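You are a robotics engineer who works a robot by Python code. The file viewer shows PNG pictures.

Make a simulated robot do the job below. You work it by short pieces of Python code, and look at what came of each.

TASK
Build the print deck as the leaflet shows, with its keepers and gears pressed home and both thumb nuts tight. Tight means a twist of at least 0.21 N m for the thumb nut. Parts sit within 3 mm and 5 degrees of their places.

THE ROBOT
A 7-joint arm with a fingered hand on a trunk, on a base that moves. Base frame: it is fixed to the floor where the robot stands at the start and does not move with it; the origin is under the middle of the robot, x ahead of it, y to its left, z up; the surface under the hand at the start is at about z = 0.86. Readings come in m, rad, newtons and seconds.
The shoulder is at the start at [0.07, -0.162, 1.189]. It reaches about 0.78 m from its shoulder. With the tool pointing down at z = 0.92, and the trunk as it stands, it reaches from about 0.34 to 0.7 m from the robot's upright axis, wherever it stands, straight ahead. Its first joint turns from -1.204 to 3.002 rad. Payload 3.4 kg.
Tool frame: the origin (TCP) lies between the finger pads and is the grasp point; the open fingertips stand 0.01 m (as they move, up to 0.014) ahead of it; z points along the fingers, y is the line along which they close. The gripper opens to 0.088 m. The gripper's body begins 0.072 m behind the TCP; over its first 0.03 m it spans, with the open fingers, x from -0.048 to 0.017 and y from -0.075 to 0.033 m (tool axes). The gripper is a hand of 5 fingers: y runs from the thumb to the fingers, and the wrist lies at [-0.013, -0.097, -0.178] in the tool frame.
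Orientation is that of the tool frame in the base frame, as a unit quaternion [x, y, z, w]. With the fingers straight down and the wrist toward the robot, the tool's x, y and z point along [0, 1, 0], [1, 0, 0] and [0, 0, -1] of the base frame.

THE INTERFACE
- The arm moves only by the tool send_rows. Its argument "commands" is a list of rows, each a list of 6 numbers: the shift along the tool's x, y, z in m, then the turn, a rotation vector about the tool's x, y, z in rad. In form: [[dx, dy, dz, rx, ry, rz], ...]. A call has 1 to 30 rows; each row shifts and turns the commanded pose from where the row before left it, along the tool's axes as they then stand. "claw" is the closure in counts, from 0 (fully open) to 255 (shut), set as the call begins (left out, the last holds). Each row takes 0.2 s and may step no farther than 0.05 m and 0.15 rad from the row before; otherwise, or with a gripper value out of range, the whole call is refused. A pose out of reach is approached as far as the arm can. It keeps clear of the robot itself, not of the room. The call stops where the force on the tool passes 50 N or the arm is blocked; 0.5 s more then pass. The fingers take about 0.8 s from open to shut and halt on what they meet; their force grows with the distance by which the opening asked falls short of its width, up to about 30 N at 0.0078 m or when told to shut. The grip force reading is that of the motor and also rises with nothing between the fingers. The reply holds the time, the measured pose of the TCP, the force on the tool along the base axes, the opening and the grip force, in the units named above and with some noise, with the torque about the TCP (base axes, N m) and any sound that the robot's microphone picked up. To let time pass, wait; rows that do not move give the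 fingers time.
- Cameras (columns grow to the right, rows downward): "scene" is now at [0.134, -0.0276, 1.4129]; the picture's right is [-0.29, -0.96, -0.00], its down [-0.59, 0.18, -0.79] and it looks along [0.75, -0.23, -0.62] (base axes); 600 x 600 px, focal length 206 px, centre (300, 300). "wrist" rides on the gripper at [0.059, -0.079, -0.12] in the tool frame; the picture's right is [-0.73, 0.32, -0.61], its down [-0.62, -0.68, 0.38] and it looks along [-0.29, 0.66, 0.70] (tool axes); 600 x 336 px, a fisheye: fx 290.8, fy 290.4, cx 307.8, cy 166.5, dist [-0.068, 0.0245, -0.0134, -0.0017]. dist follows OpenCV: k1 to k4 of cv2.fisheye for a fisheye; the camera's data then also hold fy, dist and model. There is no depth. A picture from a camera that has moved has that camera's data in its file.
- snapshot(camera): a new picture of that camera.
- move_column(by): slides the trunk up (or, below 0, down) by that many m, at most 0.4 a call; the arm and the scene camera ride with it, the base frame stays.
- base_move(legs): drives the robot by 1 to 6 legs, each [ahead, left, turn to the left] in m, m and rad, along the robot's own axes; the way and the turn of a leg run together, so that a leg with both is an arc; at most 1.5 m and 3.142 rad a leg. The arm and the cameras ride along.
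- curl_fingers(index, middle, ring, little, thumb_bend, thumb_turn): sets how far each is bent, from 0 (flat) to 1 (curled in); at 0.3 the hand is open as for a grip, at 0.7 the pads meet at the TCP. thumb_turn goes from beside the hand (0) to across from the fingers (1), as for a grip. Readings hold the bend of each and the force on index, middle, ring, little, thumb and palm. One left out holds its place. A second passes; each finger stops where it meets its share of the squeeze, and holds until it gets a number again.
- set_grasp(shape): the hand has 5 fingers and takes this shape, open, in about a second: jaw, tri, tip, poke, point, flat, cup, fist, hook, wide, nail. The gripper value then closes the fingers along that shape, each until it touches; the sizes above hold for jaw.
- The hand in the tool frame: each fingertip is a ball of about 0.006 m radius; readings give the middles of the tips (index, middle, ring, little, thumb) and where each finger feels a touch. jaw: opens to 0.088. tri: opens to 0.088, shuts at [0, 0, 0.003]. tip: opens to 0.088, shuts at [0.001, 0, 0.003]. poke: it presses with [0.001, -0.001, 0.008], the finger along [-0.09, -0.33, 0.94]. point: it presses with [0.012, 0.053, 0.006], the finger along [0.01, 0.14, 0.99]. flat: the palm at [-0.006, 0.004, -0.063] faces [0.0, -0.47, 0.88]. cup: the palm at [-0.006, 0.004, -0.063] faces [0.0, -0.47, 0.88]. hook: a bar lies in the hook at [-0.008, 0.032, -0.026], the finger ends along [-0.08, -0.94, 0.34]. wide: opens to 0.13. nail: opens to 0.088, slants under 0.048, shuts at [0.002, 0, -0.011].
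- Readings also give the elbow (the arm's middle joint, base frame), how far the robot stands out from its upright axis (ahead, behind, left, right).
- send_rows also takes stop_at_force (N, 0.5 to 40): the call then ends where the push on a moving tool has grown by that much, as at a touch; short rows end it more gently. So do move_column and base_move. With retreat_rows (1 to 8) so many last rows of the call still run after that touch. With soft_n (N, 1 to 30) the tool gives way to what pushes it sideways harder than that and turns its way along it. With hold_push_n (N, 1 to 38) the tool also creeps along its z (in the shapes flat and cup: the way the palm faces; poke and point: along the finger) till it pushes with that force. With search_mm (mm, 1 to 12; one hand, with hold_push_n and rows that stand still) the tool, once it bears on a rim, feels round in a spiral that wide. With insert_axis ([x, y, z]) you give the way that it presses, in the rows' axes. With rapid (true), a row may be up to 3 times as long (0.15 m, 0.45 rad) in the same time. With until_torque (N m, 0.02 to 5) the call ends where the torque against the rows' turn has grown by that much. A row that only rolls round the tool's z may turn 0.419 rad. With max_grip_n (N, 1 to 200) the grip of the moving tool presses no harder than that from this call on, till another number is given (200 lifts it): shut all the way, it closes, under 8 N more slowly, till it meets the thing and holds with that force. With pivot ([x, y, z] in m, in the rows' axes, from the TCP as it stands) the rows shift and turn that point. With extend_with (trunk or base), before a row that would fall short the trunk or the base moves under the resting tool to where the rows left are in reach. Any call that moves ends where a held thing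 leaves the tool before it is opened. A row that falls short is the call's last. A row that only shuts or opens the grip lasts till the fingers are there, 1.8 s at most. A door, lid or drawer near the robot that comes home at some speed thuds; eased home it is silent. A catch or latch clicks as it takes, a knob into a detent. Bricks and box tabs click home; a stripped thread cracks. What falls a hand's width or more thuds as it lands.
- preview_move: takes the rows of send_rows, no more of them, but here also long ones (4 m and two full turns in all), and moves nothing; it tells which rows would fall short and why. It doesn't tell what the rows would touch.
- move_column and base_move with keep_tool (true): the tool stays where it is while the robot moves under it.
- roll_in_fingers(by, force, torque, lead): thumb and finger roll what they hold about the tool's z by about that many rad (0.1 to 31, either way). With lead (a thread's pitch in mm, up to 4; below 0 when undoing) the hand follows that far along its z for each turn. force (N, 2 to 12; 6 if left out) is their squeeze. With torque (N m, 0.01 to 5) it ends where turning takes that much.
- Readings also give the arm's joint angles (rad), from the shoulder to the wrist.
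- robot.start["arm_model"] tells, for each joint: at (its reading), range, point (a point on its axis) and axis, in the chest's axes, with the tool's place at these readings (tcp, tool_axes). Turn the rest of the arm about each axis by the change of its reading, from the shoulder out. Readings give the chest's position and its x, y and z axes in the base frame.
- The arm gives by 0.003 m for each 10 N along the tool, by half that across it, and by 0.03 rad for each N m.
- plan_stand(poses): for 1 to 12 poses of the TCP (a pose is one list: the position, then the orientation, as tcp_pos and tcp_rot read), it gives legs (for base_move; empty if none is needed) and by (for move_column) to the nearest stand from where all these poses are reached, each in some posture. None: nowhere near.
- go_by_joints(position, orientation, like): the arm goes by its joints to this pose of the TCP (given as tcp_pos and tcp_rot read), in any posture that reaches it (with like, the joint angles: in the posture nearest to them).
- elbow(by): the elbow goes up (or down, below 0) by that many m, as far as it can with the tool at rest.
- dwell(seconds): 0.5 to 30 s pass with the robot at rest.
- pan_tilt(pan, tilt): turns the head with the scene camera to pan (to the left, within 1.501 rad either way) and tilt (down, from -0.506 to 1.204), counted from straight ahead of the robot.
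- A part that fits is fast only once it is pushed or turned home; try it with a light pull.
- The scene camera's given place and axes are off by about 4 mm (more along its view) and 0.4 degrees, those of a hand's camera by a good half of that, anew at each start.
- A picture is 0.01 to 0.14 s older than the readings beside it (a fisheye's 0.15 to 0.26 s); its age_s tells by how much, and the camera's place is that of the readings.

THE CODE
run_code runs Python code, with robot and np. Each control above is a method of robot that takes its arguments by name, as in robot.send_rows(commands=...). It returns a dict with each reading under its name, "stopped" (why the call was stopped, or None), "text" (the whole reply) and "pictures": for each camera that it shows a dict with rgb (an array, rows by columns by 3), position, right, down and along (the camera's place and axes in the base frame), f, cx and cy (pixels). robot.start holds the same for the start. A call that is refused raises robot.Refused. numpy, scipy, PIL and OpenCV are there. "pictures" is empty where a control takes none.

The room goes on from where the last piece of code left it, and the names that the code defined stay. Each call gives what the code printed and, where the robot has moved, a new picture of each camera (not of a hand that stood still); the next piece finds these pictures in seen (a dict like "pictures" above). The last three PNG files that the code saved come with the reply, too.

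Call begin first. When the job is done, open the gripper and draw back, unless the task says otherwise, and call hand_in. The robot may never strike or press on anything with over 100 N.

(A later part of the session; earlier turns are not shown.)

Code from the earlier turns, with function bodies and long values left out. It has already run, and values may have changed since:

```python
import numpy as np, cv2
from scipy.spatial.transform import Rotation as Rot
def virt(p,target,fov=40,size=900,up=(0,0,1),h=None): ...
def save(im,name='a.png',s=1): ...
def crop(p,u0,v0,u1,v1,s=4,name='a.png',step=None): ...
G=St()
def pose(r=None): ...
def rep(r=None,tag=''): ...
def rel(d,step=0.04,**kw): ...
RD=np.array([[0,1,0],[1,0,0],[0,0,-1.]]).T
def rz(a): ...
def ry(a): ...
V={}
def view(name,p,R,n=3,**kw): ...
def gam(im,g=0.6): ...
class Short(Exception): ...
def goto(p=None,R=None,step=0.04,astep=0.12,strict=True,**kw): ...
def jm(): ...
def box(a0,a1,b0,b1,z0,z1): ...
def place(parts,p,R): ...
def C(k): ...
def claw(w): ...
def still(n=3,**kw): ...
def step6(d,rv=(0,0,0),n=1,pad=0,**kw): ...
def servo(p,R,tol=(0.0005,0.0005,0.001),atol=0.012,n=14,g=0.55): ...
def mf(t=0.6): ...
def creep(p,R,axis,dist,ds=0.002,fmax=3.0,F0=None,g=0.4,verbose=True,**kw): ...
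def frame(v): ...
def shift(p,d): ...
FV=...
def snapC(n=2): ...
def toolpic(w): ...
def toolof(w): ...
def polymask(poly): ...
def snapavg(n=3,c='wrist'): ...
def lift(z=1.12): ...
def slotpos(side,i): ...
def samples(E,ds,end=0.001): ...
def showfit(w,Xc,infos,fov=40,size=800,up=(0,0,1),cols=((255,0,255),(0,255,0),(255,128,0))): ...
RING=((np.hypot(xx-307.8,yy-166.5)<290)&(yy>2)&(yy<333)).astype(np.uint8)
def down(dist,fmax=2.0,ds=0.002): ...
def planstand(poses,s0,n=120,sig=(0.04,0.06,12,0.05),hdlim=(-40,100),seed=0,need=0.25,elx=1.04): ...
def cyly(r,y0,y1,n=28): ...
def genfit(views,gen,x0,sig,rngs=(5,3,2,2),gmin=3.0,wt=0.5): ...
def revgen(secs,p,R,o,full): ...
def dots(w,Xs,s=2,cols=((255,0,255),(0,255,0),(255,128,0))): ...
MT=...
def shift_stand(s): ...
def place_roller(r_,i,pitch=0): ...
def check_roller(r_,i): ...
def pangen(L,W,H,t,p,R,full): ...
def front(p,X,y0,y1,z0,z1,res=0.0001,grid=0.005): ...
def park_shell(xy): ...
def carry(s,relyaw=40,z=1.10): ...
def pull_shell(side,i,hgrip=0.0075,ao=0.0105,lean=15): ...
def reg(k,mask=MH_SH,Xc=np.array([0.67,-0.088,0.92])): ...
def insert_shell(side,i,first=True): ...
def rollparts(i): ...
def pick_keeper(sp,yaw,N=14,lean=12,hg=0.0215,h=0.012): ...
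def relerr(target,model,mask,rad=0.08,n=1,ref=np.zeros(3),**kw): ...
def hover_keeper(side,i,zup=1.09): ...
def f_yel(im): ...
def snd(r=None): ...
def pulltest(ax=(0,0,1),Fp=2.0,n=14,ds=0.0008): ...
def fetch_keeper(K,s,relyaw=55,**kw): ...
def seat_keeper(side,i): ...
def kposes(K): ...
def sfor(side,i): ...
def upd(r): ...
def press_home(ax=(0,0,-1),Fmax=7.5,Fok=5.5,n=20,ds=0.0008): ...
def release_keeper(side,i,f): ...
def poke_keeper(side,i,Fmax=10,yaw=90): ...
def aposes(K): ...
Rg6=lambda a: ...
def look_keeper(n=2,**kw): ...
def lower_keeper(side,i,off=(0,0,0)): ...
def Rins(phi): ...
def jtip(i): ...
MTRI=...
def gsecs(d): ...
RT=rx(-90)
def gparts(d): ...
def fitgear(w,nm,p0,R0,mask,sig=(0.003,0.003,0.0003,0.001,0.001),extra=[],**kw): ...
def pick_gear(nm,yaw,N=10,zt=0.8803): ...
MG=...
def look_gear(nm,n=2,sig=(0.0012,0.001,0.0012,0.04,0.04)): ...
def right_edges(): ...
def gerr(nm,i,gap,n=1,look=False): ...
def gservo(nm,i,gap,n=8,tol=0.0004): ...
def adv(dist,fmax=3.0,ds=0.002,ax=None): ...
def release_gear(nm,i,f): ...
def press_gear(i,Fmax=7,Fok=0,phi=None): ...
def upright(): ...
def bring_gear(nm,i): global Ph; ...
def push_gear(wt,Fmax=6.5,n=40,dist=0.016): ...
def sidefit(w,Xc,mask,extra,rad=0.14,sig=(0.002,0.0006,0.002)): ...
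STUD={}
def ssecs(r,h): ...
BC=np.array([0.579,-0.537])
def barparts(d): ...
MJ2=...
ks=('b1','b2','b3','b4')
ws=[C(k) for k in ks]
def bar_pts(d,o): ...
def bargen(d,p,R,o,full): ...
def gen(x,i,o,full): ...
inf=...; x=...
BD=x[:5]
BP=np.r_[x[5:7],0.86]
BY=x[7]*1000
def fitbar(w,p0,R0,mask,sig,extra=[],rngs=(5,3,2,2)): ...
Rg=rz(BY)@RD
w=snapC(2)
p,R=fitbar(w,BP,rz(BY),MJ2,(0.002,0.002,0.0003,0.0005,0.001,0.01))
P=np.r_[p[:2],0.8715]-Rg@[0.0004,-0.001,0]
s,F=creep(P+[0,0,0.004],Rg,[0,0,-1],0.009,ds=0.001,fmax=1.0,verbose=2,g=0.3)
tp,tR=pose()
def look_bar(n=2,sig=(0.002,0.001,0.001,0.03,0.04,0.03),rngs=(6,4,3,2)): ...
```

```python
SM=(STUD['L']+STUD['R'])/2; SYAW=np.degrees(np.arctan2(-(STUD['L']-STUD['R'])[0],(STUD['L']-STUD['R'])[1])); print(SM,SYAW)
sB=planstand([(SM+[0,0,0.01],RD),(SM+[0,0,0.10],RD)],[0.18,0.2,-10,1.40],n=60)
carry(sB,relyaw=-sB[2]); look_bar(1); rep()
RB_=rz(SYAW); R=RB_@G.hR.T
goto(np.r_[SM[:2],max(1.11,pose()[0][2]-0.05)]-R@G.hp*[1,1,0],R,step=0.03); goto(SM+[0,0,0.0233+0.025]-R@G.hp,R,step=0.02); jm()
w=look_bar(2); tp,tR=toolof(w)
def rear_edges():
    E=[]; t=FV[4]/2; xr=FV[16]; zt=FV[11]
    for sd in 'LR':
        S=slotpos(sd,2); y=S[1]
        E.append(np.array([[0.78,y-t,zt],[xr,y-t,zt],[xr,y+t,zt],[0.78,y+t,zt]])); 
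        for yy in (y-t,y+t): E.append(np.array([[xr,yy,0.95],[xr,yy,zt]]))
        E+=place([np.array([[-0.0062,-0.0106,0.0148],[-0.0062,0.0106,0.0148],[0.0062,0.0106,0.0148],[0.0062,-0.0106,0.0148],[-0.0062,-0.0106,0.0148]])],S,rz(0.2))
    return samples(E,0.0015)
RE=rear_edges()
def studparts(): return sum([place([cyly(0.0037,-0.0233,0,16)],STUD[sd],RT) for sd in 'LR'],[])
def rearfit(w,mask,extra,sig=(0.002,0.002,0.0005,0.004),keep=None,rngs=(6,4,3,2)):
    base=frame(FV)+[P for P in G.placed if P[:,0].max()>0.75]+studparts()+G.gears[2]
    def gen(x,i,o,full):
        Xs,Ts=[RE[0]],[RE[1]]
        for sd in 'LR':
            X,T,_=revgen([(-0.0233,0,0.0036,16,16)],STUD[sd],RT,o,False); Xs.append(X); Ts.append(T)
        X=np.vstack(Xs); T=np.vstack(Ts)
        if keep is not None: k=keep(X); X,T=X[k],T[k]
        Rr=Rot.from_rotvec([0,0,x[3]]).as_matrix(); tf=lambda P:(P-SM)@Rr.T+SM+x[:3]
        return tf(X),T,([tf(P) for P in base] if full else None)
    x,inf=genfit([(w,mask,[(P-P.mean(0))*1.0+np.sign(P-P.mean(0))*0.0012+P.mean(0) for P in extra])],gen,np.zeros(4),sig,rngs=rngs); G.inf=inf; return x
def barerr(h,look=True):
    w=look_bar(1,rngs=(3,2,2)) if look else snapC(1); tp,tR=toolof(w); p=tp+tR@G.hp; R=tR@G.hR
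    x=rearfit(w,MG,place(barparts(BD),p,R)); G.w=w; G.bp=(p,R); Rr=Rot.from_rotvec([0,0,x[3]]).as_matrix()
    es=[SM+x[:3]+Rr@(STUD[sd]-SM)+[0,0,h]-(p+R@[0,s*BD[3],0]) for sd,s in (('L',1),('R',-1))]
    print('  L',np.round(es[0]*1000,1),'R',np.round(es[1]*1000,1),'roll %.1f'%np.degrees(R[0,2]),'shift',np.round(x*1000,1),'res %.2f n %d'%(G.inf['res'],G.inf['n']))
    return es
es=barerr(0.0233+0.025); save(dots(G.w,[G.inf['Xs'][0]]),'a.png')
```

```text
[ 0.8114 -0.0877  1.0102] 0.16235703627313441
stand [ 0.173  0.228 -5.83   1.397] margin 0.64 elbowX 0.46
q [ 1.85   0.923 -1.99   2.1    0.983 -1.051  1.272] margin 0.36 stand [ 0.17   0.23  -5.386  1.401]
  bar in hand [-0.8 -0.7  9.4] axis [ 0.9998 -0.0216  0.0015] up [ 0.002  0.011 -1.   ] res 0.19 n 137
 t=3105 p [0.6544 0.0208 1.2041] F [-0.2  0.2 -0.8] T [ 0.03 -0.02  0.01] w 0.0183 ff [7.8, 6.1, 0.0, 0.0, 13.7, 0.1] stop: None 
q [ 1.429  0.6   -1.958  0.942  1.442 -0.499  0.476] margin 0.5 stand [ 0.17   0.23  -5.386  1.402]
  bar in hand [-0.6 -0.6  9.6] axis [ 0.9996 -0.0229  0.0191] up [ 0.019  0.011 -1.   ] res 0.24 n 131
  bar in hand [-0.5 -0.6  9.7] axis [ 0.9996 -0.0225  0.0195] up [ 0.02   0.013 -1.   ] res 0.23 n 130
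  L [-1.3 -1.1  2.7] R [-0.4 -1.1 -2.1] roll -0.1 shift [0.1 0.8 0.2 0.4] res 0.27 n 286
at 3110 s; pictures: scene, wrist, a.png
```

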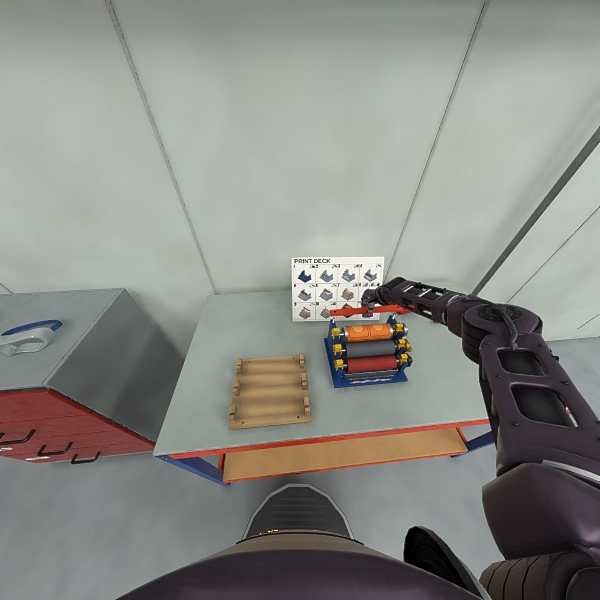

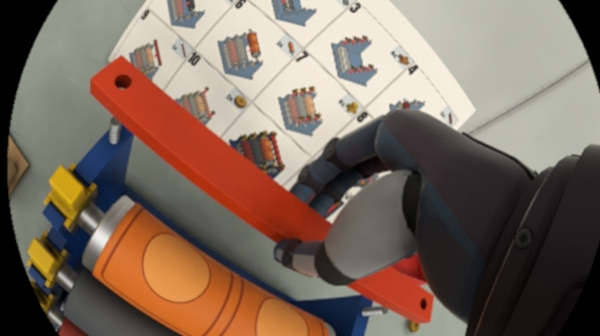

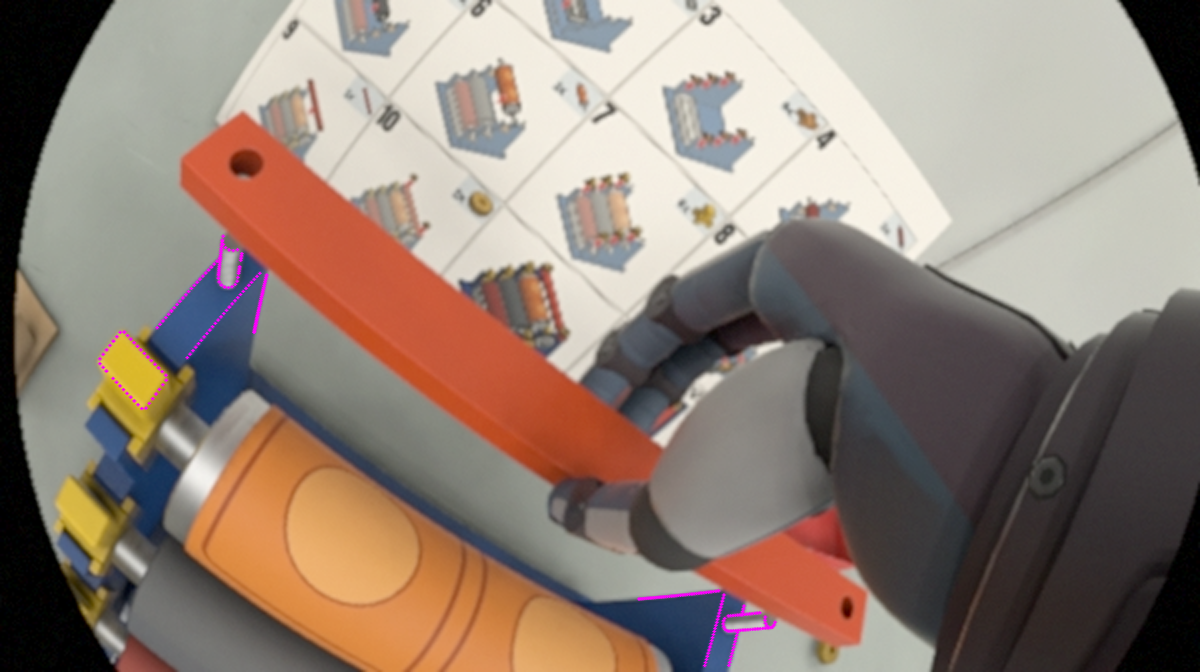

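```python
def barservo(h,n=10,tol=0.00045,tilt=0.0):
    for k in range(n):
        eL,eR=barerr(h); eL[2]-=tilt; eR[2]+=tilt; m=(eL+eR)/2; d=(eL-eR)/(2*BD[3]); a=np.array([d[2],0,-d[0]])
        if max(abs(eL[0]),abs(eR[0]),abs(m[1]))<tol and abs(m[2])<0.0012 and abs(d[2])<0.008: return True
        g=0.6 if np.linalg.norm(m)<0.004 else 0.9
        r=step6(m*g,a*0.7,n=2)
        if r['stopped']: rep(); raise Short(r['stopped'])
barservo(0.0233+0.012,n=4,tol=0.001); barservo(0.0233+0.004)
save(dots(G.w,[G.inf['Xs'][0]]),'b.png')
d,F,st=down(0.012,fmax=3)
es=barerr(0.0); save(dots(G.w,[G.inf['Xs'][0]]),'a.png')
```

```text
bar in hand [-0.4 -0.6  9.7] axis [ 0.9996 -0.0223  0.0199] up [ 0.02   0.013 -1.   ] res 0.24 n 130
  L [ -1.3  -1.1 -10.2] R [ -0.3  -1.1 -15.1] roll -0.1 shift [0.1 0.9 0.2 0.7] res 0.28 n 283
  bar in hand [-0.4 -0.5  9.7] axis [ 0.9995 -0.0218  0.021 ] up [ 0.021  0.014 -1.   ] res 0.20 n 131
  L [ 1.  -0.8  0.3] R [ 0.7 -0.8 -0.9] roll -0.1 shift [ 0.4  0.5 -0.1  0.7] res 0.27 n 199
  bar in hand [-0.8  0.2  9.8] axis [ 0.9997 -0.024   0.009 ] up [ 0.01   0.024 -1.   ] res 0.58 n 69
  L [ 0.6 -0.4 -9.2] R [-0.5 -0.4 -7.6] roll 0.4 shift [ 0.4  0.6 -0.1 -0.2] res 0.29 n 200
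  bar in hand [-0.6 -0.1  9.7] axis [0.9999 0.0004 0.0157] up [ 0.016  0.024 -1.   ] res 0.34 n 101
  L [-1.7  0.1 -0.3] R [ 2.9  0.1 -1.4] roll 0.6 shift [-0.4  0.4  0.6 -1.6] res 0.26 n 176
  bar in hand [-0.5 -0.6  9.6] axis [ 0.9996 -0.0174  0.023 ] up [ 0.023  0.022 -0.999] res 0.21 n 132
  L [ 1.1 -0.9  1.3] R [-0.5 -0.9 -1.9] roll 0.5 shift [-0.5 -0.3  0.   0.2] res 0.28 n 168
  bar in hand [-0.5 -0.6  9.6] axis [ 0.9995 -0.0173  0.0247] up [ 0.025  0.025 -0.999] res 0.20 n 130
  L [ 0.7  0.6 -0.4] R [-1.   0.6 -1.5] roll 0.6 shift [ 0.4 -1.4  1.6  1.6] res 0.28 n 172
  bar in hand [-0.5 -0.7  9.5] axis [ 0.9995 -0.0178  0.0248] up [ 0.025  0.029 -0.999] res 0.20 n 127
  L [ 0.3 -0.6 -1. ] R [ 0.8 -0.5  0.2] roll 1.0 shift [-0.1  0.1  0.4  0.9] res 0.24 n 167
  bar in hand [-0.5 -0.7  9.5] axis [ 0.9995 -0.0174  0.0259] up [ 0.026  0.03  -0.999] res 0.19 n 126
  L [0.1 0.2 0.1] R [ 0.6  0.3 -0.2] roll 1.1 shift [ 0.2  0.1  0.2 -1.8] res 0.26 n 166
  bar in hand [-0.5 -0.7  9.5] axis [ 0.9995 -0.0175  0.0248] up [ 0.025  0.029 -0.999] res 0.17 n 126
  L [ 0.1  0.1 -0. ] R [ 0.5  0.2 -0.1] roll 1.1 shift [ 0.1  0.   0.1 -1.8] res 0.27 n 167
  bar in hand [-0.6 -0.7  9.5] axis [ 0.9996 -0.0185  0.0233] up [ 0.024  0.03  -0.999] res 0.21 n 129
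  L [0.9 0.2 0.2] R [-1.   0.3  0.2] roll 1.2 shift [1.  0.4 1.4 0.3] res 0.22 n 161
  bar in hand [-0.6 -1.   9.5] axis [ 0.9997 -0.0189  0.0124] up [ 0.013  0.023 -1.   ] res 0.21 n 136
  L [ 0.7  0.6 -1.8] R [0.8 0.6 1.5] roll 0.9 shift [-0.8  0.   0.3  0.9] res 0.25 n 166
  bar in hand [-0.5 -0.9  9.5] axis [ 0.9998 -0.018   0.0127] up [ 0.013  0.022 -1.   ] res 0.20 n 137
  L [-0.5  0.2 -1.1] R [-0.4  0.3  0.5] roll 0.4 shift [-0.  -0.8  0.2 -1.6] res 0.24 n 169
  down 11.8 of 12.0 mm F [-0.1 -0.2 -1.2] T [-0.02 -0.02  0.03] [8.0, 5.3, 0.0, 0.1, 13.5, 0.1]  []
  bar in hand [-0.8 -0.9  9.6] axis [ 0.9999 -0.0105  0.0124] up [ 0.013  0.01  -1.   ] res 0.20 n 135
  L [ -1.2   0.3 -15.6] R [  0.6   0.3 -15.9] roll -0.2 shift [-0.5  0.6 -0.2 -0.9] res 0.22 n 122
at 3126 s; pictures: scene, wrist, b.png, a.png
```

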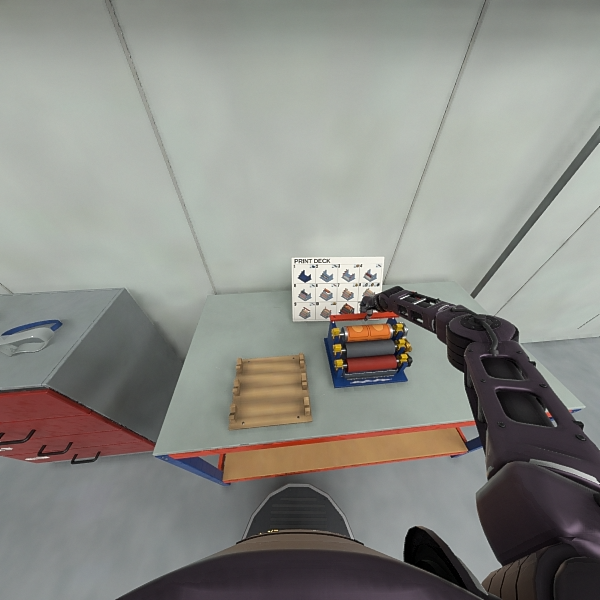

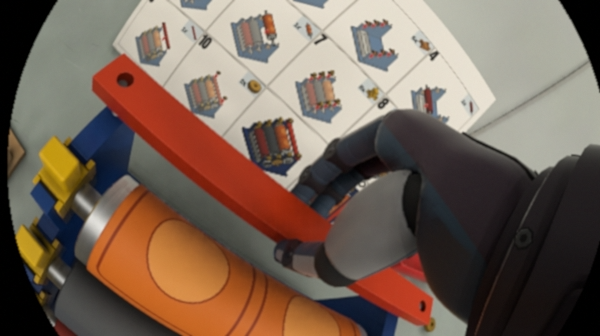

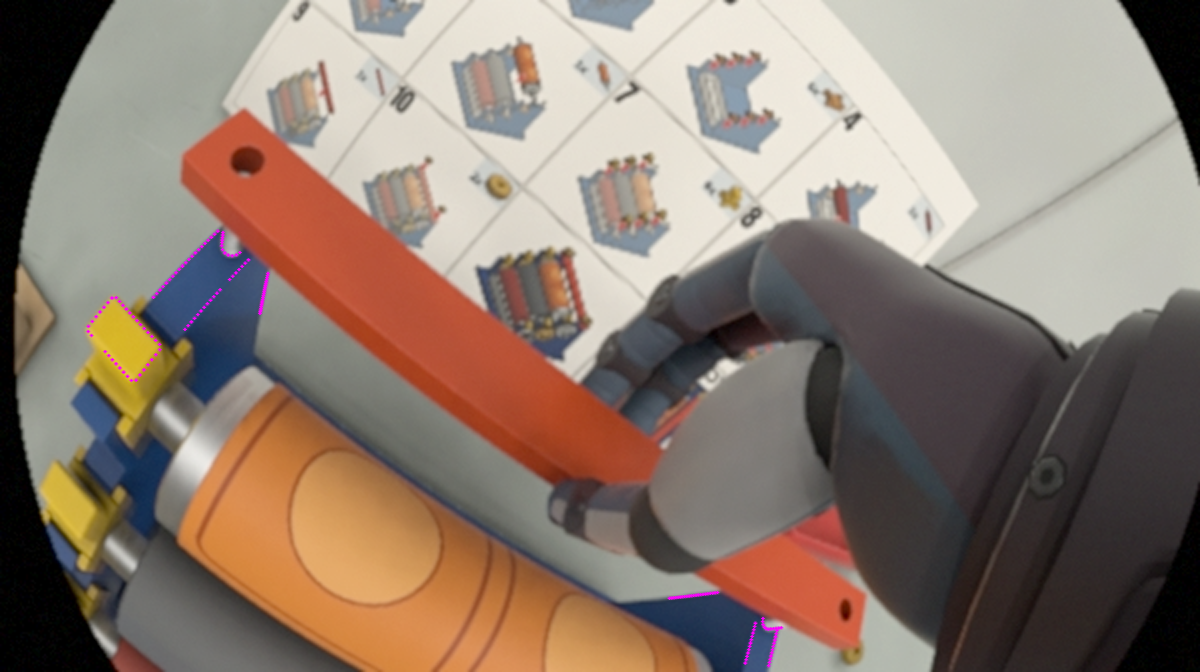

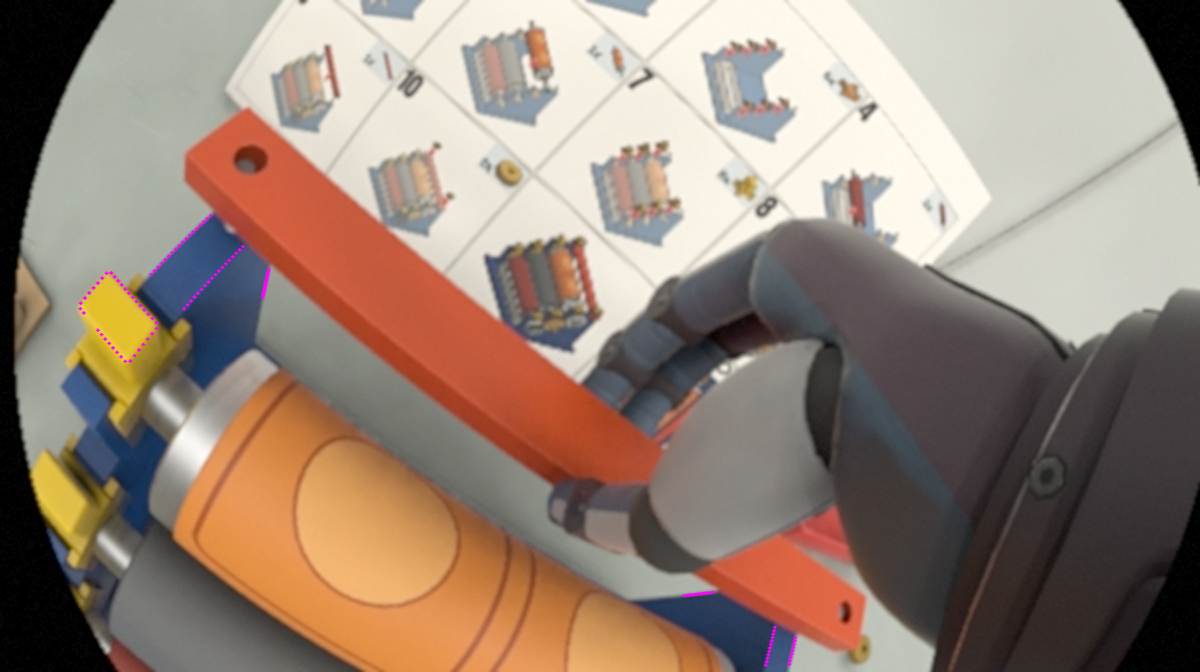

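```python
for k in range(3):
    h=-(es[0][2]+es[1][2])/2
    if h<0.001: break
    d,F,st=down(h+0.001,fmax=3)
    es=barerr(0.0)
    if F[2]>0.5: break
rep(); print(G.last['touch']); save(gam(G.w['rgb'],0.7),'a.png',2)
```

```text
down 16.1 of 16.8 mm F [-0.7  0.2  0.7] T [ 0.02  0.01 -0.03] [8.0, 5.6, 0.0, 0.1, 14.0, 0.0] stopped in row 8: the force on the tool  []
  bar in hand [-1.2 -0.8  9.5] axis [ 0.9997 -0.0162  0.019 ] up [ 0.019  0.006 -1.   ] res 0.22 n 123
  L [-1.   0.1  0.8] R [-0.6  0.1 -1.4] roll -0.3 shift [ 0.8 -0.3 -0.3 -0.3] res 0.37 n 118
 t=3129 p [ 0.8133 -0.0871  1.0202] F [-0.1  0.2  0.3] T [-0.02  0.05 -0.03] w 0.0176 ff [8.0, 5.6, 0.0, 0.0, 14.0, 0.0] stop: None 
[[0.007, 0.0105, 0.0035], [-0.0082, 0.0113, 0.0033], None, None, [-0.0003, -0.0122, 0.0021]]
at 3129 s; pictures: scene, wrist, a.png
```

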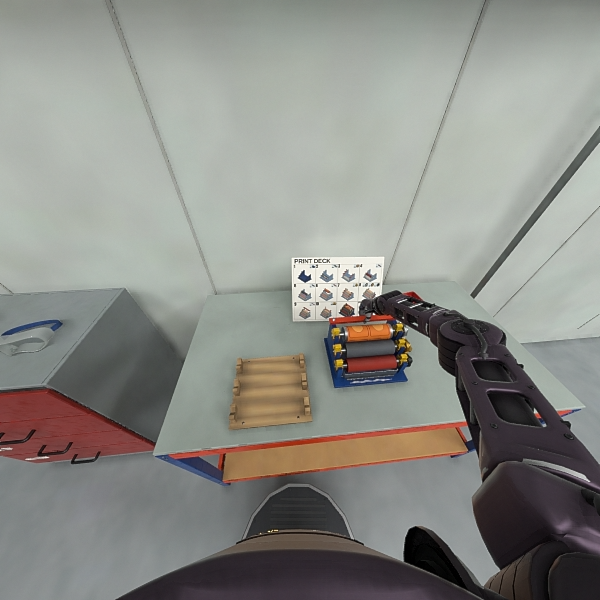

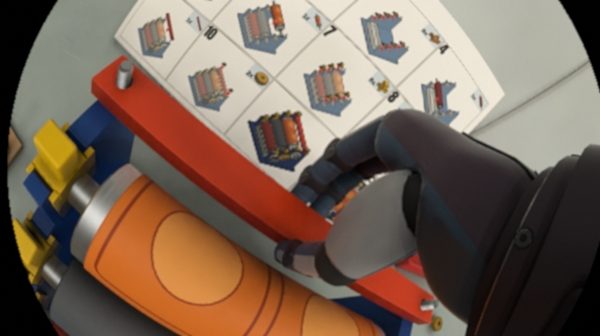

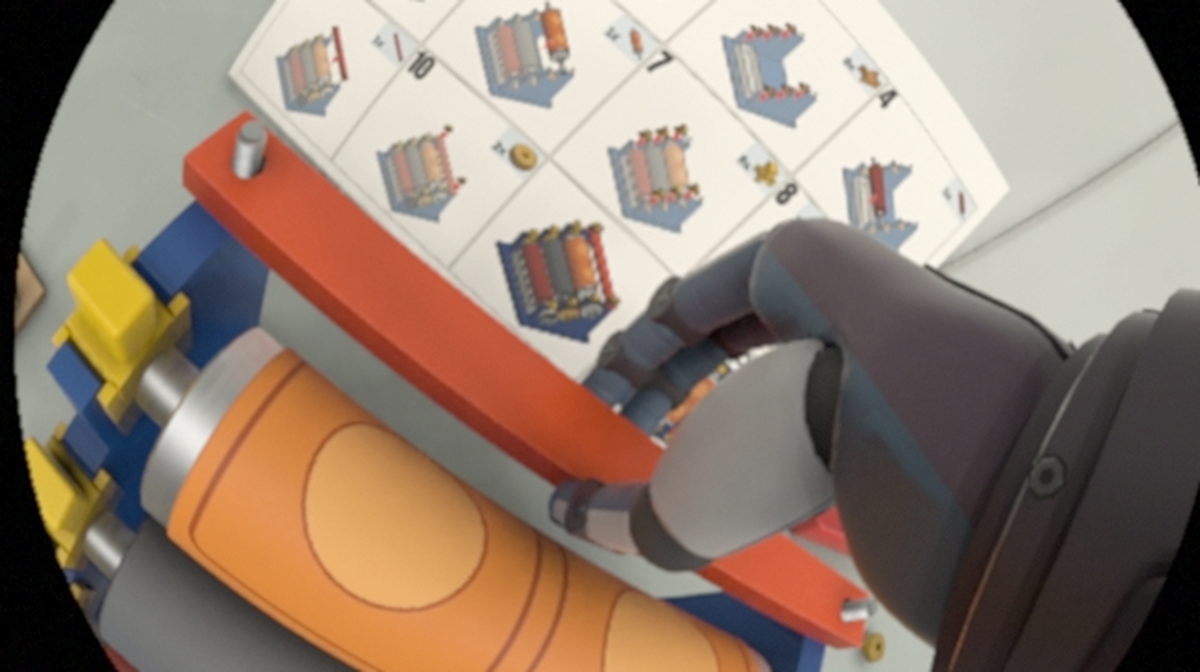

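```python
step6([0,0,0.001]); still(5,claw=claw(0.027)); rep(); adv(0.03,fmax=4,ds=0.005,ax=(0,0,1)); rel([0,0,0.04])
BARP=place(barparts(BD),SM,rz(SYAW))
w=snapC(3); x=rearfit(w,MTRI,BARP); w=shift(w,-x[:3]); p,R=fitbar(w,SM,rz(SYAW),MTRI,(0.002,0.002,0.002,0.02,0.02,0.02),extra=studparts()+rollparts(2)); print(x,(p-SM)*1000,np.degrees(Rot.from_matrix(R).as_rotvec()),G.res)
save(np.hstack([showfit(w,STUD['L']+[0,0,0.01],[],20,500),showfit(w,STUD['R']+[0,0,0.01],[],16,500)]),'a.png')
```

```text
t=3132 p [ 0.8141 -0.0868  1.0213] F [ 0.5  1.1 -0.8] T [-0.02  0.02  0.02] w 0.0264 ff [0.0, 0.0, 0.1, 0.1, 0.0, 0.0] stop: None 
  adv 30.2 of 30.0 mm F [ 0.1 -0.  -0.2] T [ 0.04 -0.01  0.01] [0.0, 0.0, 0.0, 0.0, 0.0, 0.0] 
[ 0.0001 -0.0001  0.001  -0.001 ] [ 0.7405 -1.0644  0.8794] [-0.3086 -0.0085  0.1718] 0.13455140682908878
at 3135 s; pictures: scene, wrist, a.png
```

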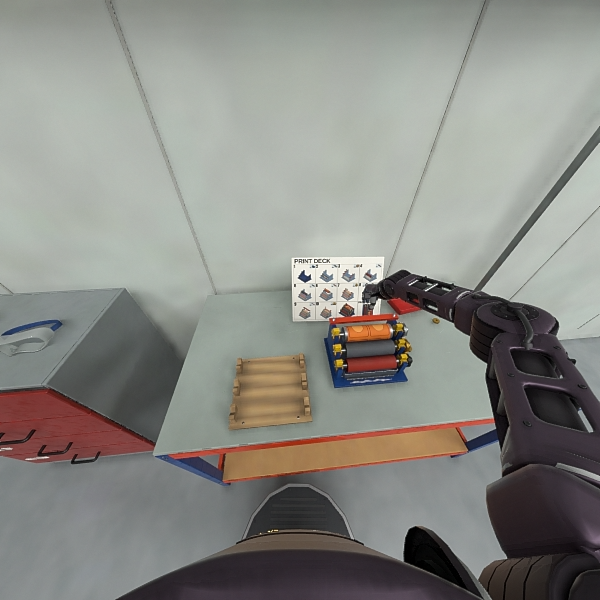

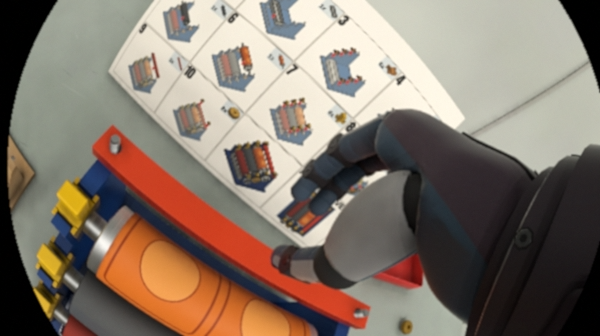

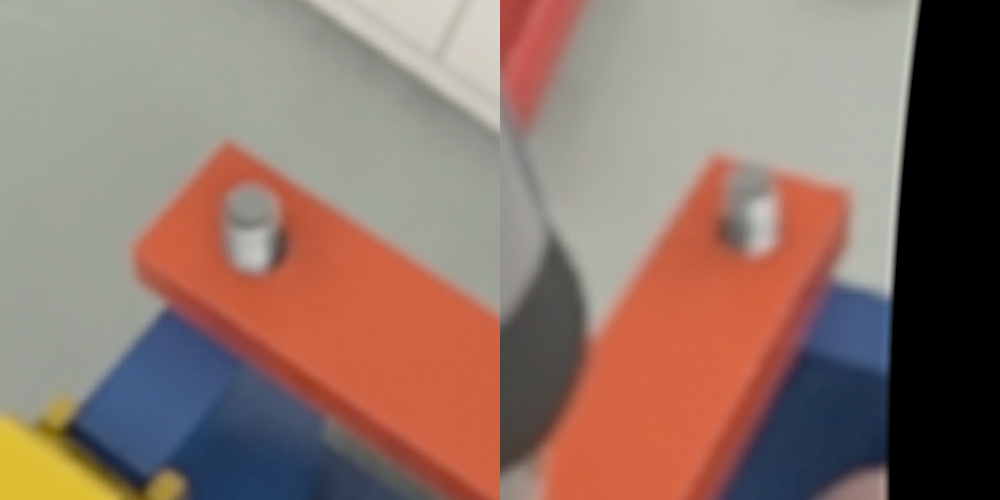

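```python
N1=np.array([0.755,-0.30]); N2=np.array([0.893,-0.505])
upd(robot.set_grasp(shape='tip')); still(3,claw=claw(0.036))
sN=planstand([(np.r_[N1,0.872],rz(50)@RD),(np.r_[N1,1.03],rz(50)@RD)],[0.15,-0.33,12,1.29],n=60)
lift(1.11); carry(sN,relyaw=38)
goto(np.r_[N1+[0,-0.04],1.08],rz(50)@RD)
view('n1',np.r_[N1+[-0.0,-0.04],0.92],rz(50)@RD); jm()
view('n2',np.r_[N1+[-0.03,-0.06],0.90],rz(50)@ry(-18)@RD); jm()
ims=[]
for k,X in (('n1',N1),('n2',N1),('gi0',N1),('gg3',N2)):
    w=C(k) if k!='gi0' else V[k]; T=np.r_[X,0.866]; d=np.linalg.norm(T-w['position']); v=virt(w,T,2*np.degrees(np.arctan(0.024/d)),380); ims.append(gam(v['rgb'],0.7))
def nsecs(d): return [(-d[1],0,d[0],6,60),(-d[1]-0.00005,-d[1],d[2],0,20)]
ws=[C('n1'),C('n2')]
def gen(x,i,o,full): return revgen(nsecs(x[:3]),np.r_[x[3+2*i:5+2*i],0.86],RT,o,full)
x,inf=genfit([(w,MT,[]) for w in ws],gen,np.r_[0.014,0.010,0.0037,N1,N1],np.r_[0.002,0.002,0.001,np.full(4,0.003)],rngs=(7,5,3,2,2)); print(np.round(x*1000,1),inf['res'])
ND=x[:3]; N1=x[3:].reshape(2,2).mean(0)
save(np.hstack(ims),'a.png'); save(np.hstack([showfit(w,np.r_[N1,0.866],[Xs],16,400) for w,Xs in zip(ws,inf['Xs'])]),'b.png')
```

```text
stand [ 0.144 -0.301 14.335  1.306] margin 0.64 elbowX 0.53
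q [ 1.796  1.028 -1.918  1.963  1.414 -0.75   0.347] margin 0.55 stand [ 0.142 -0.308 14.84   1.305]
q [ 1.337  0.73  -1.943  1.271  1.583 -0.372 -0.061] margin 0.37 stand [ 0.142 -0.308 14.84   1.305]
q [ 1.014  0.93  -1.691  1.433  1.248 -0.012  0.023] margin 0.01 stand [ 0.142 -0.308 14.84   1.304]
[  14.4    6.8    2.7  754.9 -297.5  755.2 -297.4] 0.3126553942907233
at 3152 s; pictures: scene, wrist, a.png, b.png
```

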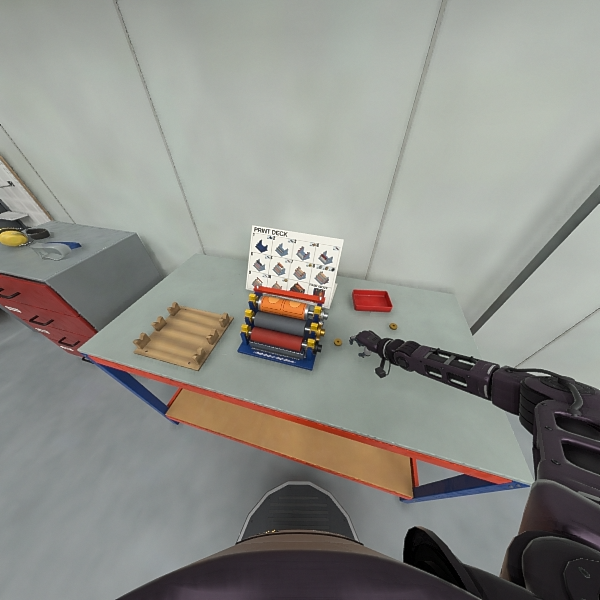

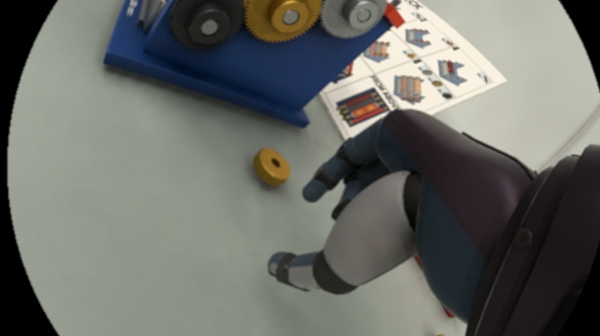

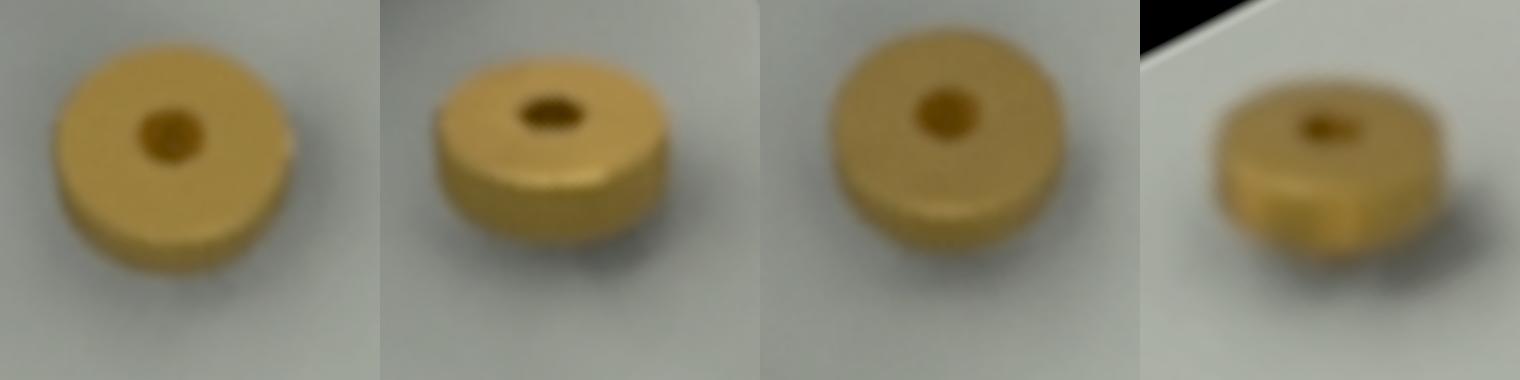

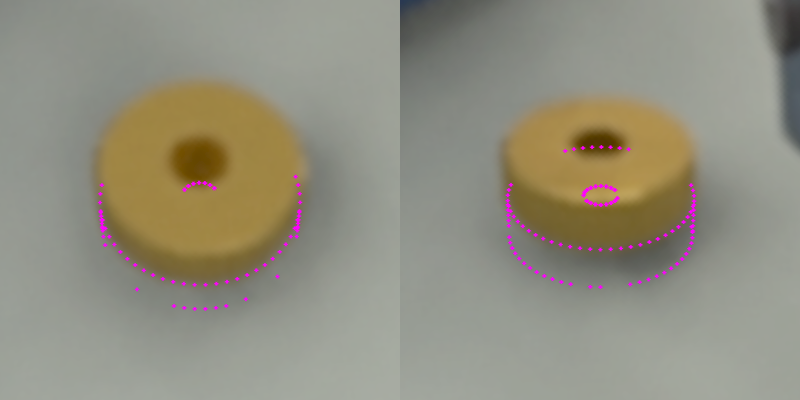

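```python
goto(np.r_[N1+[-0.02,-0.06],0.97],rz(50)@RD); jm()
ws=[C('n1'),C('n2'),V['gi0']]
def nsecs(d): return [(-d[1],-d[3],d[0],6,60),(-d[1]-0.00005,-d[1],d[2],0,20)]
def gen(x,i,o,full): return revgen(nsecs(x[:4]),np.r_[x[4:6]+x[6+2*i:8+2*i],0.86],RT,o,full)
for H in (0.012,0.018):
    x,inf=genfit([(w,MT,[]) for w in ws],gen,np.r_[0.0148,H,0.004,H-0.009,0.7555,-0.2965,np.zeros(6)],np.r_[0.002,0.004,0.0005,0.004,0.004,0.004,np.full(6,0.0008)],rngs=(9,6,4,3,2,2)); print(np.round(x*1000,1),inf['res'],inf['n'])
save(np.hstack([showfit(w,np.r_[N1,0.868],[Xs],16,400) for w,Xs in zip(ws,inf['Xs'])]),'b.png')
ims=[]
for k in ('q2','q4','q6','q8','j2','gr2'):
    w=C(k); T=np.r_[N1,0.868]; d=np.linalg.norm(T-w['position']); v=virt(w,T,2*np.degrees(np.arctan(0.026/d)),250); ims.append(gam(v['rgb'],0.7))
save(np.hstack(ims),'a.png')
```

```text
q [ 1.384  0.888 -1.843  1.503  1.443 -0.501  0.051] margin 0.5 stand [ 0.142 -0.308 14.84   1.306]
[  14.6   15.2    3.8    6.7  755.6 -296.5   -0.5   -0.7    0.1   -0.1    0.4    0.8] 0.3396593994805591 428
[  14.5   15.8    3.8    7.3  755.2 -296.9   -0.5   -0.5   -0.2   -0.3    0.7    0.8] 0.3345519901595552 428
at 3153 s; pictures: scene, wrist, b.png, a.png
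```

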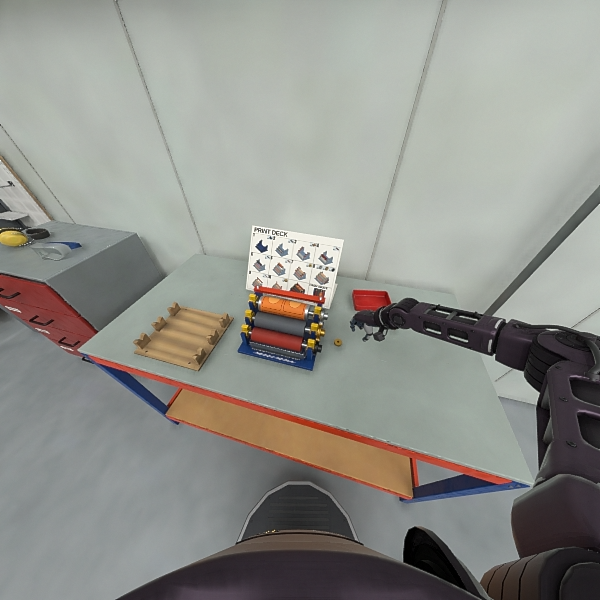

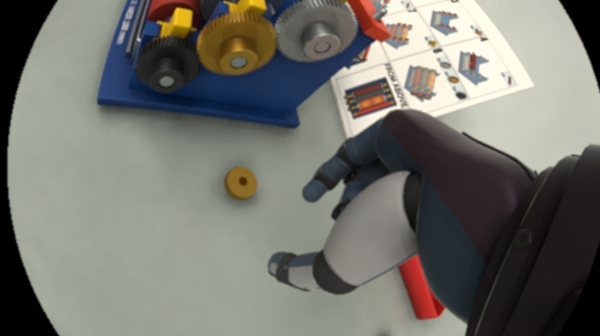

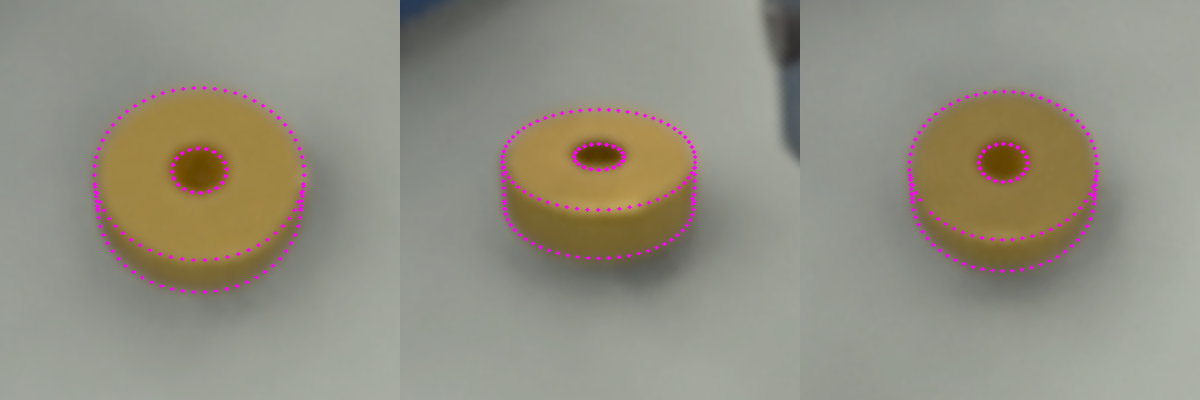

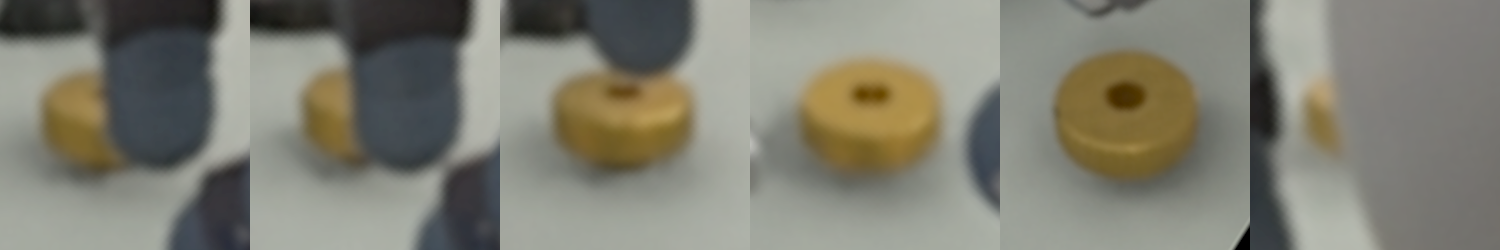

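```python
ND=np.array([0.0146,0.016,0.0039,0.007]); N1=np.array([0.7553,-0.2966])
def nutparts(): return [cyly(ND[0],-ND[1],-ND[3],32),cyly(0.008,-ND[3],0,16)]
def fitnut(w,p0,R0,mask,sig=(0.003,0.003,0.0003,0.001,0.001),extra=[],rngs=(6,4,3,2)):
    def tf(x): return p0+x[:3],R0@Rot.from_rotvec([x[3],0,x[4]]).as_matrix()
    x,inf=genfit([(w,mask,extra)],lambda x,i,o,full:revgen(nsecs(ND),*tf(x),o,full),np.zeros(5),sig,rngs=rngs)
    G.ginf=inf; G.res=inf['res']; p,R=tf(x)
    T=p+R@[0,-0.011,0]; G.im=showfit(w,T,[inf['Xs'][0]],2*np.degrees(np.arctan(0.03/np.linalg.norm(T-w['position']))),480,up=-w['down']); return p,R
def pick_nut(X,yaw,N=8,zt=0.8747):
    Rg=rz(yaw)@RD; upd(robot.set_grasp(shape='tri')); still(3,claw=claw(0.036))
    goto(np.r_[X,0.93]-Rg@[0.01,0,0],Rg,step=0.02)
    w=snapC(2); p,R=fitnut(w,np.r_[X,0.86],RT,MTRI); G.imloc=G.im; print(p,G.res); assert G.res<0.7
    P=np.r_[p[:2],zt]-Rg@[0.0004,-0.001,0]
    goto(P+[0,0,0.022],Rg,step=0.02); servo(P+[0,0,0.016],Rg,tol=(.001,.001,.002),n=4)
    s,F=creep(P+[0,0,0.016],Rg,[0,0,-1],0.014,ds=0.004,fmax=1.5,verbose=1,g=0.3); assert s>0.012
    servo(P,Rg,tol=(.001,.001,.0007),n=5); rep()
    still(8,claw=255,max_grip_n=N); still(2); rep(); print(G.last['fingertips'],G.last['touch'])
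    tp,tR=pose(); G.hp0=np.array([0.0004,-0.001,tp[2]-0.86]); G.hR0=tR.T@RT
    rel([0,0,0.015],step=0.004); print('weight',mf(1.0)); rep()
def look_nut(n=2,sig=(0.001,0.001,0.0006,0.04,0.04)):
    w=snapC(n); t=toolpic(w); G.hp,G.hR=fitnut(t,G.hp0,G.hR0,MN,sig=sig,rngs=(4,3,2,2))
    print('  nut in hand',np.round(G.hp*1000,1),'axis',np.round(G.hR[:,1],3),'res %.2f n %d'%(G.res,G.ginf['n'])); return w
MN=MG
pick_nut(N1,50); w=look_nut(); save(np.hstack([G.imloc,G.im]),'a.png'); crop(gam(w['rgb'],0.7),240,160,350,290,s=6,name='b.png')
```

```text
[ 0.7556 -0.2966  0.8599] 0.34593213503863557
   d [  0.7  -1.1 -14.2] F [-0.4  0.3 -0.1]
 t=3166 p [ 0.7556 -0.2968  0.8747] F [-0.2 -0.3 -0.2] T [-0.01 -0.   -0.01] w 0.037 ff [0.1, 0.0, 0.0, 0.0, 0.1, 0.0] stop: None 
 t=3169 p [ 0.7556 -0.2969  0.8747] F [ 0.5 -0.7  0. ] T [-0.01  0.01 -0.01] w 0.0249 ff [3.4, 3.5, 0.1, 0.0, 6.7, 0.1] stop: None 
[[0.006, 0.0183, 0.0035], [-0.0072, 0.0181, 0.0031], [-0.0214, -0.0049, -0.0547], [-0.031, -0.0053, -0.0582], [0.0009, -0.0186, 0.0017]] [[0.006, 0.0141, 0.0025], [-0.0049, 0.0141, 0.003], None, None, [-0.0001, -0.0147, 0.0023]]
weight [ 0.1627 -0.2501 -0.3   ]
 t=3171 p [ 0.7552 -0.2962  0.8894] F [ 0.5  0.1 -0.6] T [-0.03  0.01  0.01] w 0.0234 ff [3.1, 3.5, 0.0, 0.0, 6.5, 0.0] stop: None 
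  nut in hand [ 0.9 -0.3 14.9] axis [-0.02  -0.015  1.   ] res 0.34 n 83
at 3172 s; pictures: scene, wrist, a.png, b.png
```

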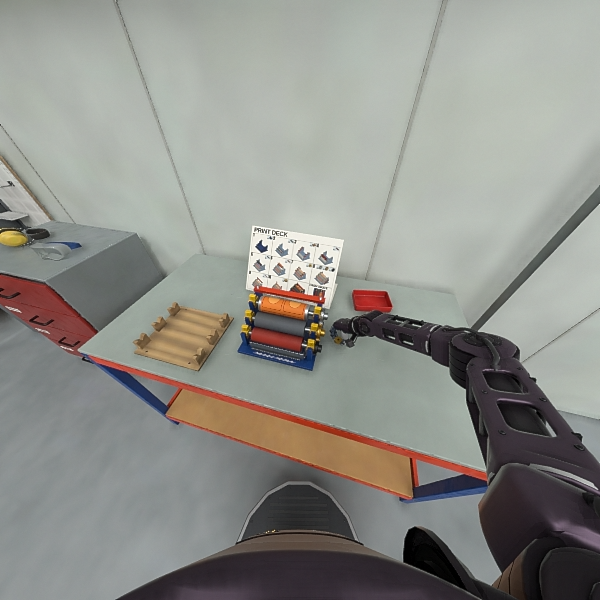

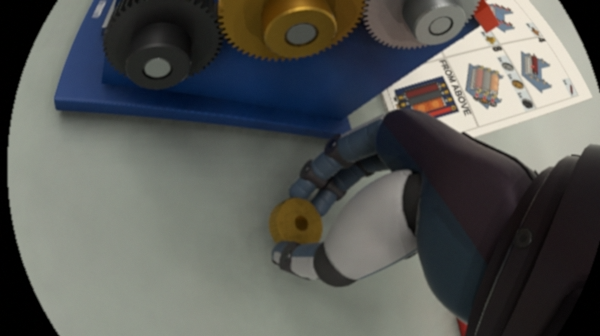

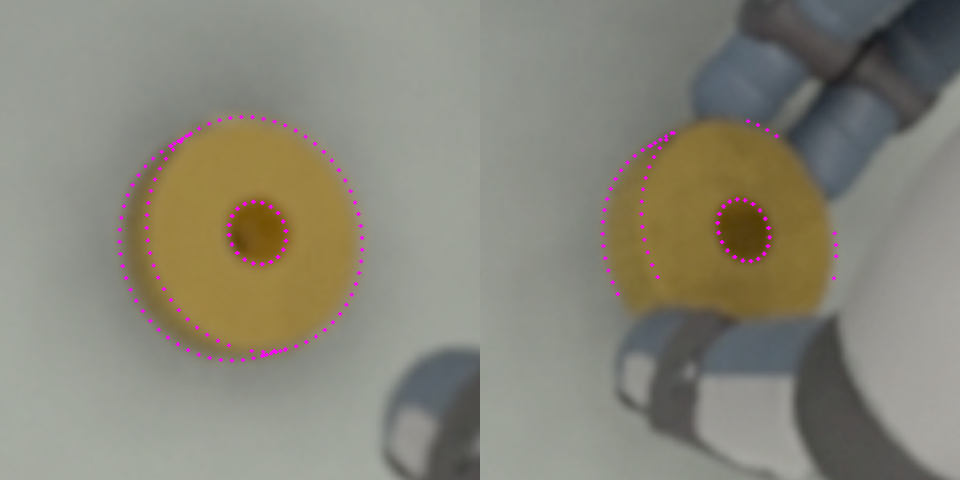

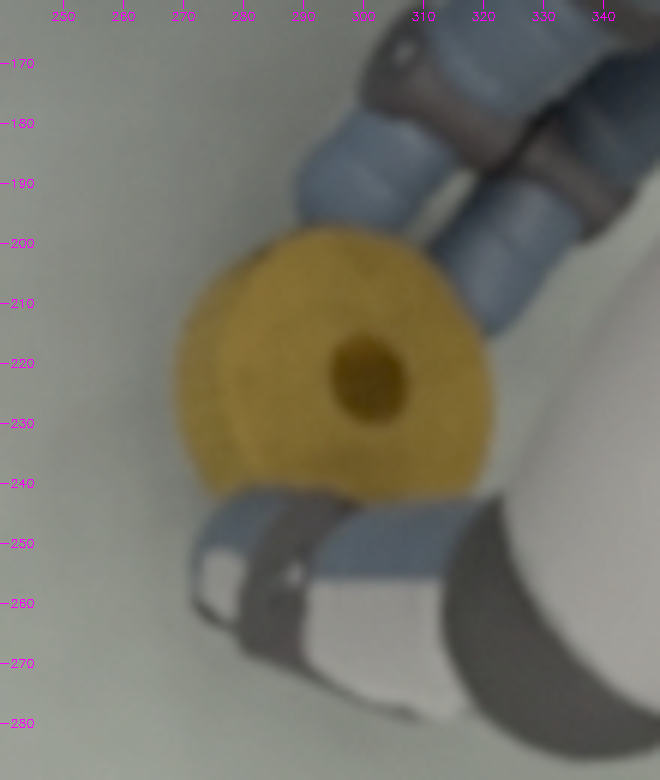

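```python
MN=polymask([(325,150),(330,134),(382,105),(420,100),(600,130),(600,336),(440,336),(410,262),(345,290),(300,281),(278,273),(269,260),(271,244),(281,238),(324,239),(328,205)])&RING
def studposes(sd): return [(STUD[sd]+[0,0,z],rz(y)@RD) for y,z in ((75,0.03),(75,0.09),(35,0.03),(-5,0.03),(-5,0.09))]
sSR=planstand(studposes('R'),[0.185,-0.2,15,1.40],n=100)
goto(np.r_[N1+[0,-0.03],0.93],step=0.02)
carry(sSR,relyaw=45); look_nut()
STOP=0.0233
def nuterr(sd,h,look=False,n=1):
    w=look_nut(2) if look else snapC(n); tp,tR=toolof(w); p=tp+tR@G.hp; R=tR@G.hR
    x=rearfit(w,MG,place(nutparts(),p,R)+BARP,sig=(0.0015,0.0015,0.0004,0.0001),keep=lambda X:np.abs(X[:,1]-STUD[sd][1])<0.05); G.w=w; G.dx=x[:3]
    e=STUD[sd]+x[:3]+[0,0,STOP+h]-p; a=np.cross(R[:,1],[0,0,-1.])
    print('  err',np.round(e*1000,1),'deg',np.round(np.degrees(a),1),'shift',np.round(x[:3]*1000,1),'res %.2f n %d'%(G.inf['res'],G.inf['n'])); return e,a
def nutservo(sd,h,n=8,tol=0.0004):
    for k in range(n):
        e,a=nuterr(sd,h)
        if np.abs(e[:2]).max()<tol and abs(e[2])<0.0015: return True
        assert np.linalg.norm(e)<0.03
        r=step6(e*(0.6 if np.linalg.norm(e)<0.004 else 0.9),n=2)
        if r['stopped']: rep(); raise Short(r['stopped'])
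R=rz(70)@RD
goto(STUD['R']+[0,0,STOP+0.06]-R@G.hp,R,step=0.03); goto(STUD['R']+[0,0,STOP+0.022]-R@G.hp,R,step=0.015); jm()
nuterr('R',0.022,look=True); save(np.hstack([G.im,showfit(G.w,STUD['R']+[-0.01,0,0.02],[G.inf['Xs'][0]],36,480)]),'a.png')
```

```text
stand [ 0.16  -0.177 13.419  1.394] margin 0.43 elbowX 0.56
q [ 1.62   1.047 -1.74   1.915  1.482 -0.798  0.112] margin 0.6 stand [ 0.166 -0.176 12.949  1.394]
  nut in hand [ 0.9 -0.3 14.9] axis [ 0.019 -0.044  0.999] res 0.30 n 103
q [ 1.276  0.583 -1.539  0.864  1.998 -0.862 -0.955] margin 0.55 stand [ 0.166 -0.176 12.949  1.396]
  nut in hand [ 0.9 -0.3 14.9] axis [ 0.003 -0.025  1.   ] res 0.47 n 103
  err [-0.1 -0.1  2. ] deg [ 1.2 -0.8  0. ] shift [ 1.2 -1.   0.3] res 0.74 n 103
at 3183 s; pictures: scene, wrist, a.png
```

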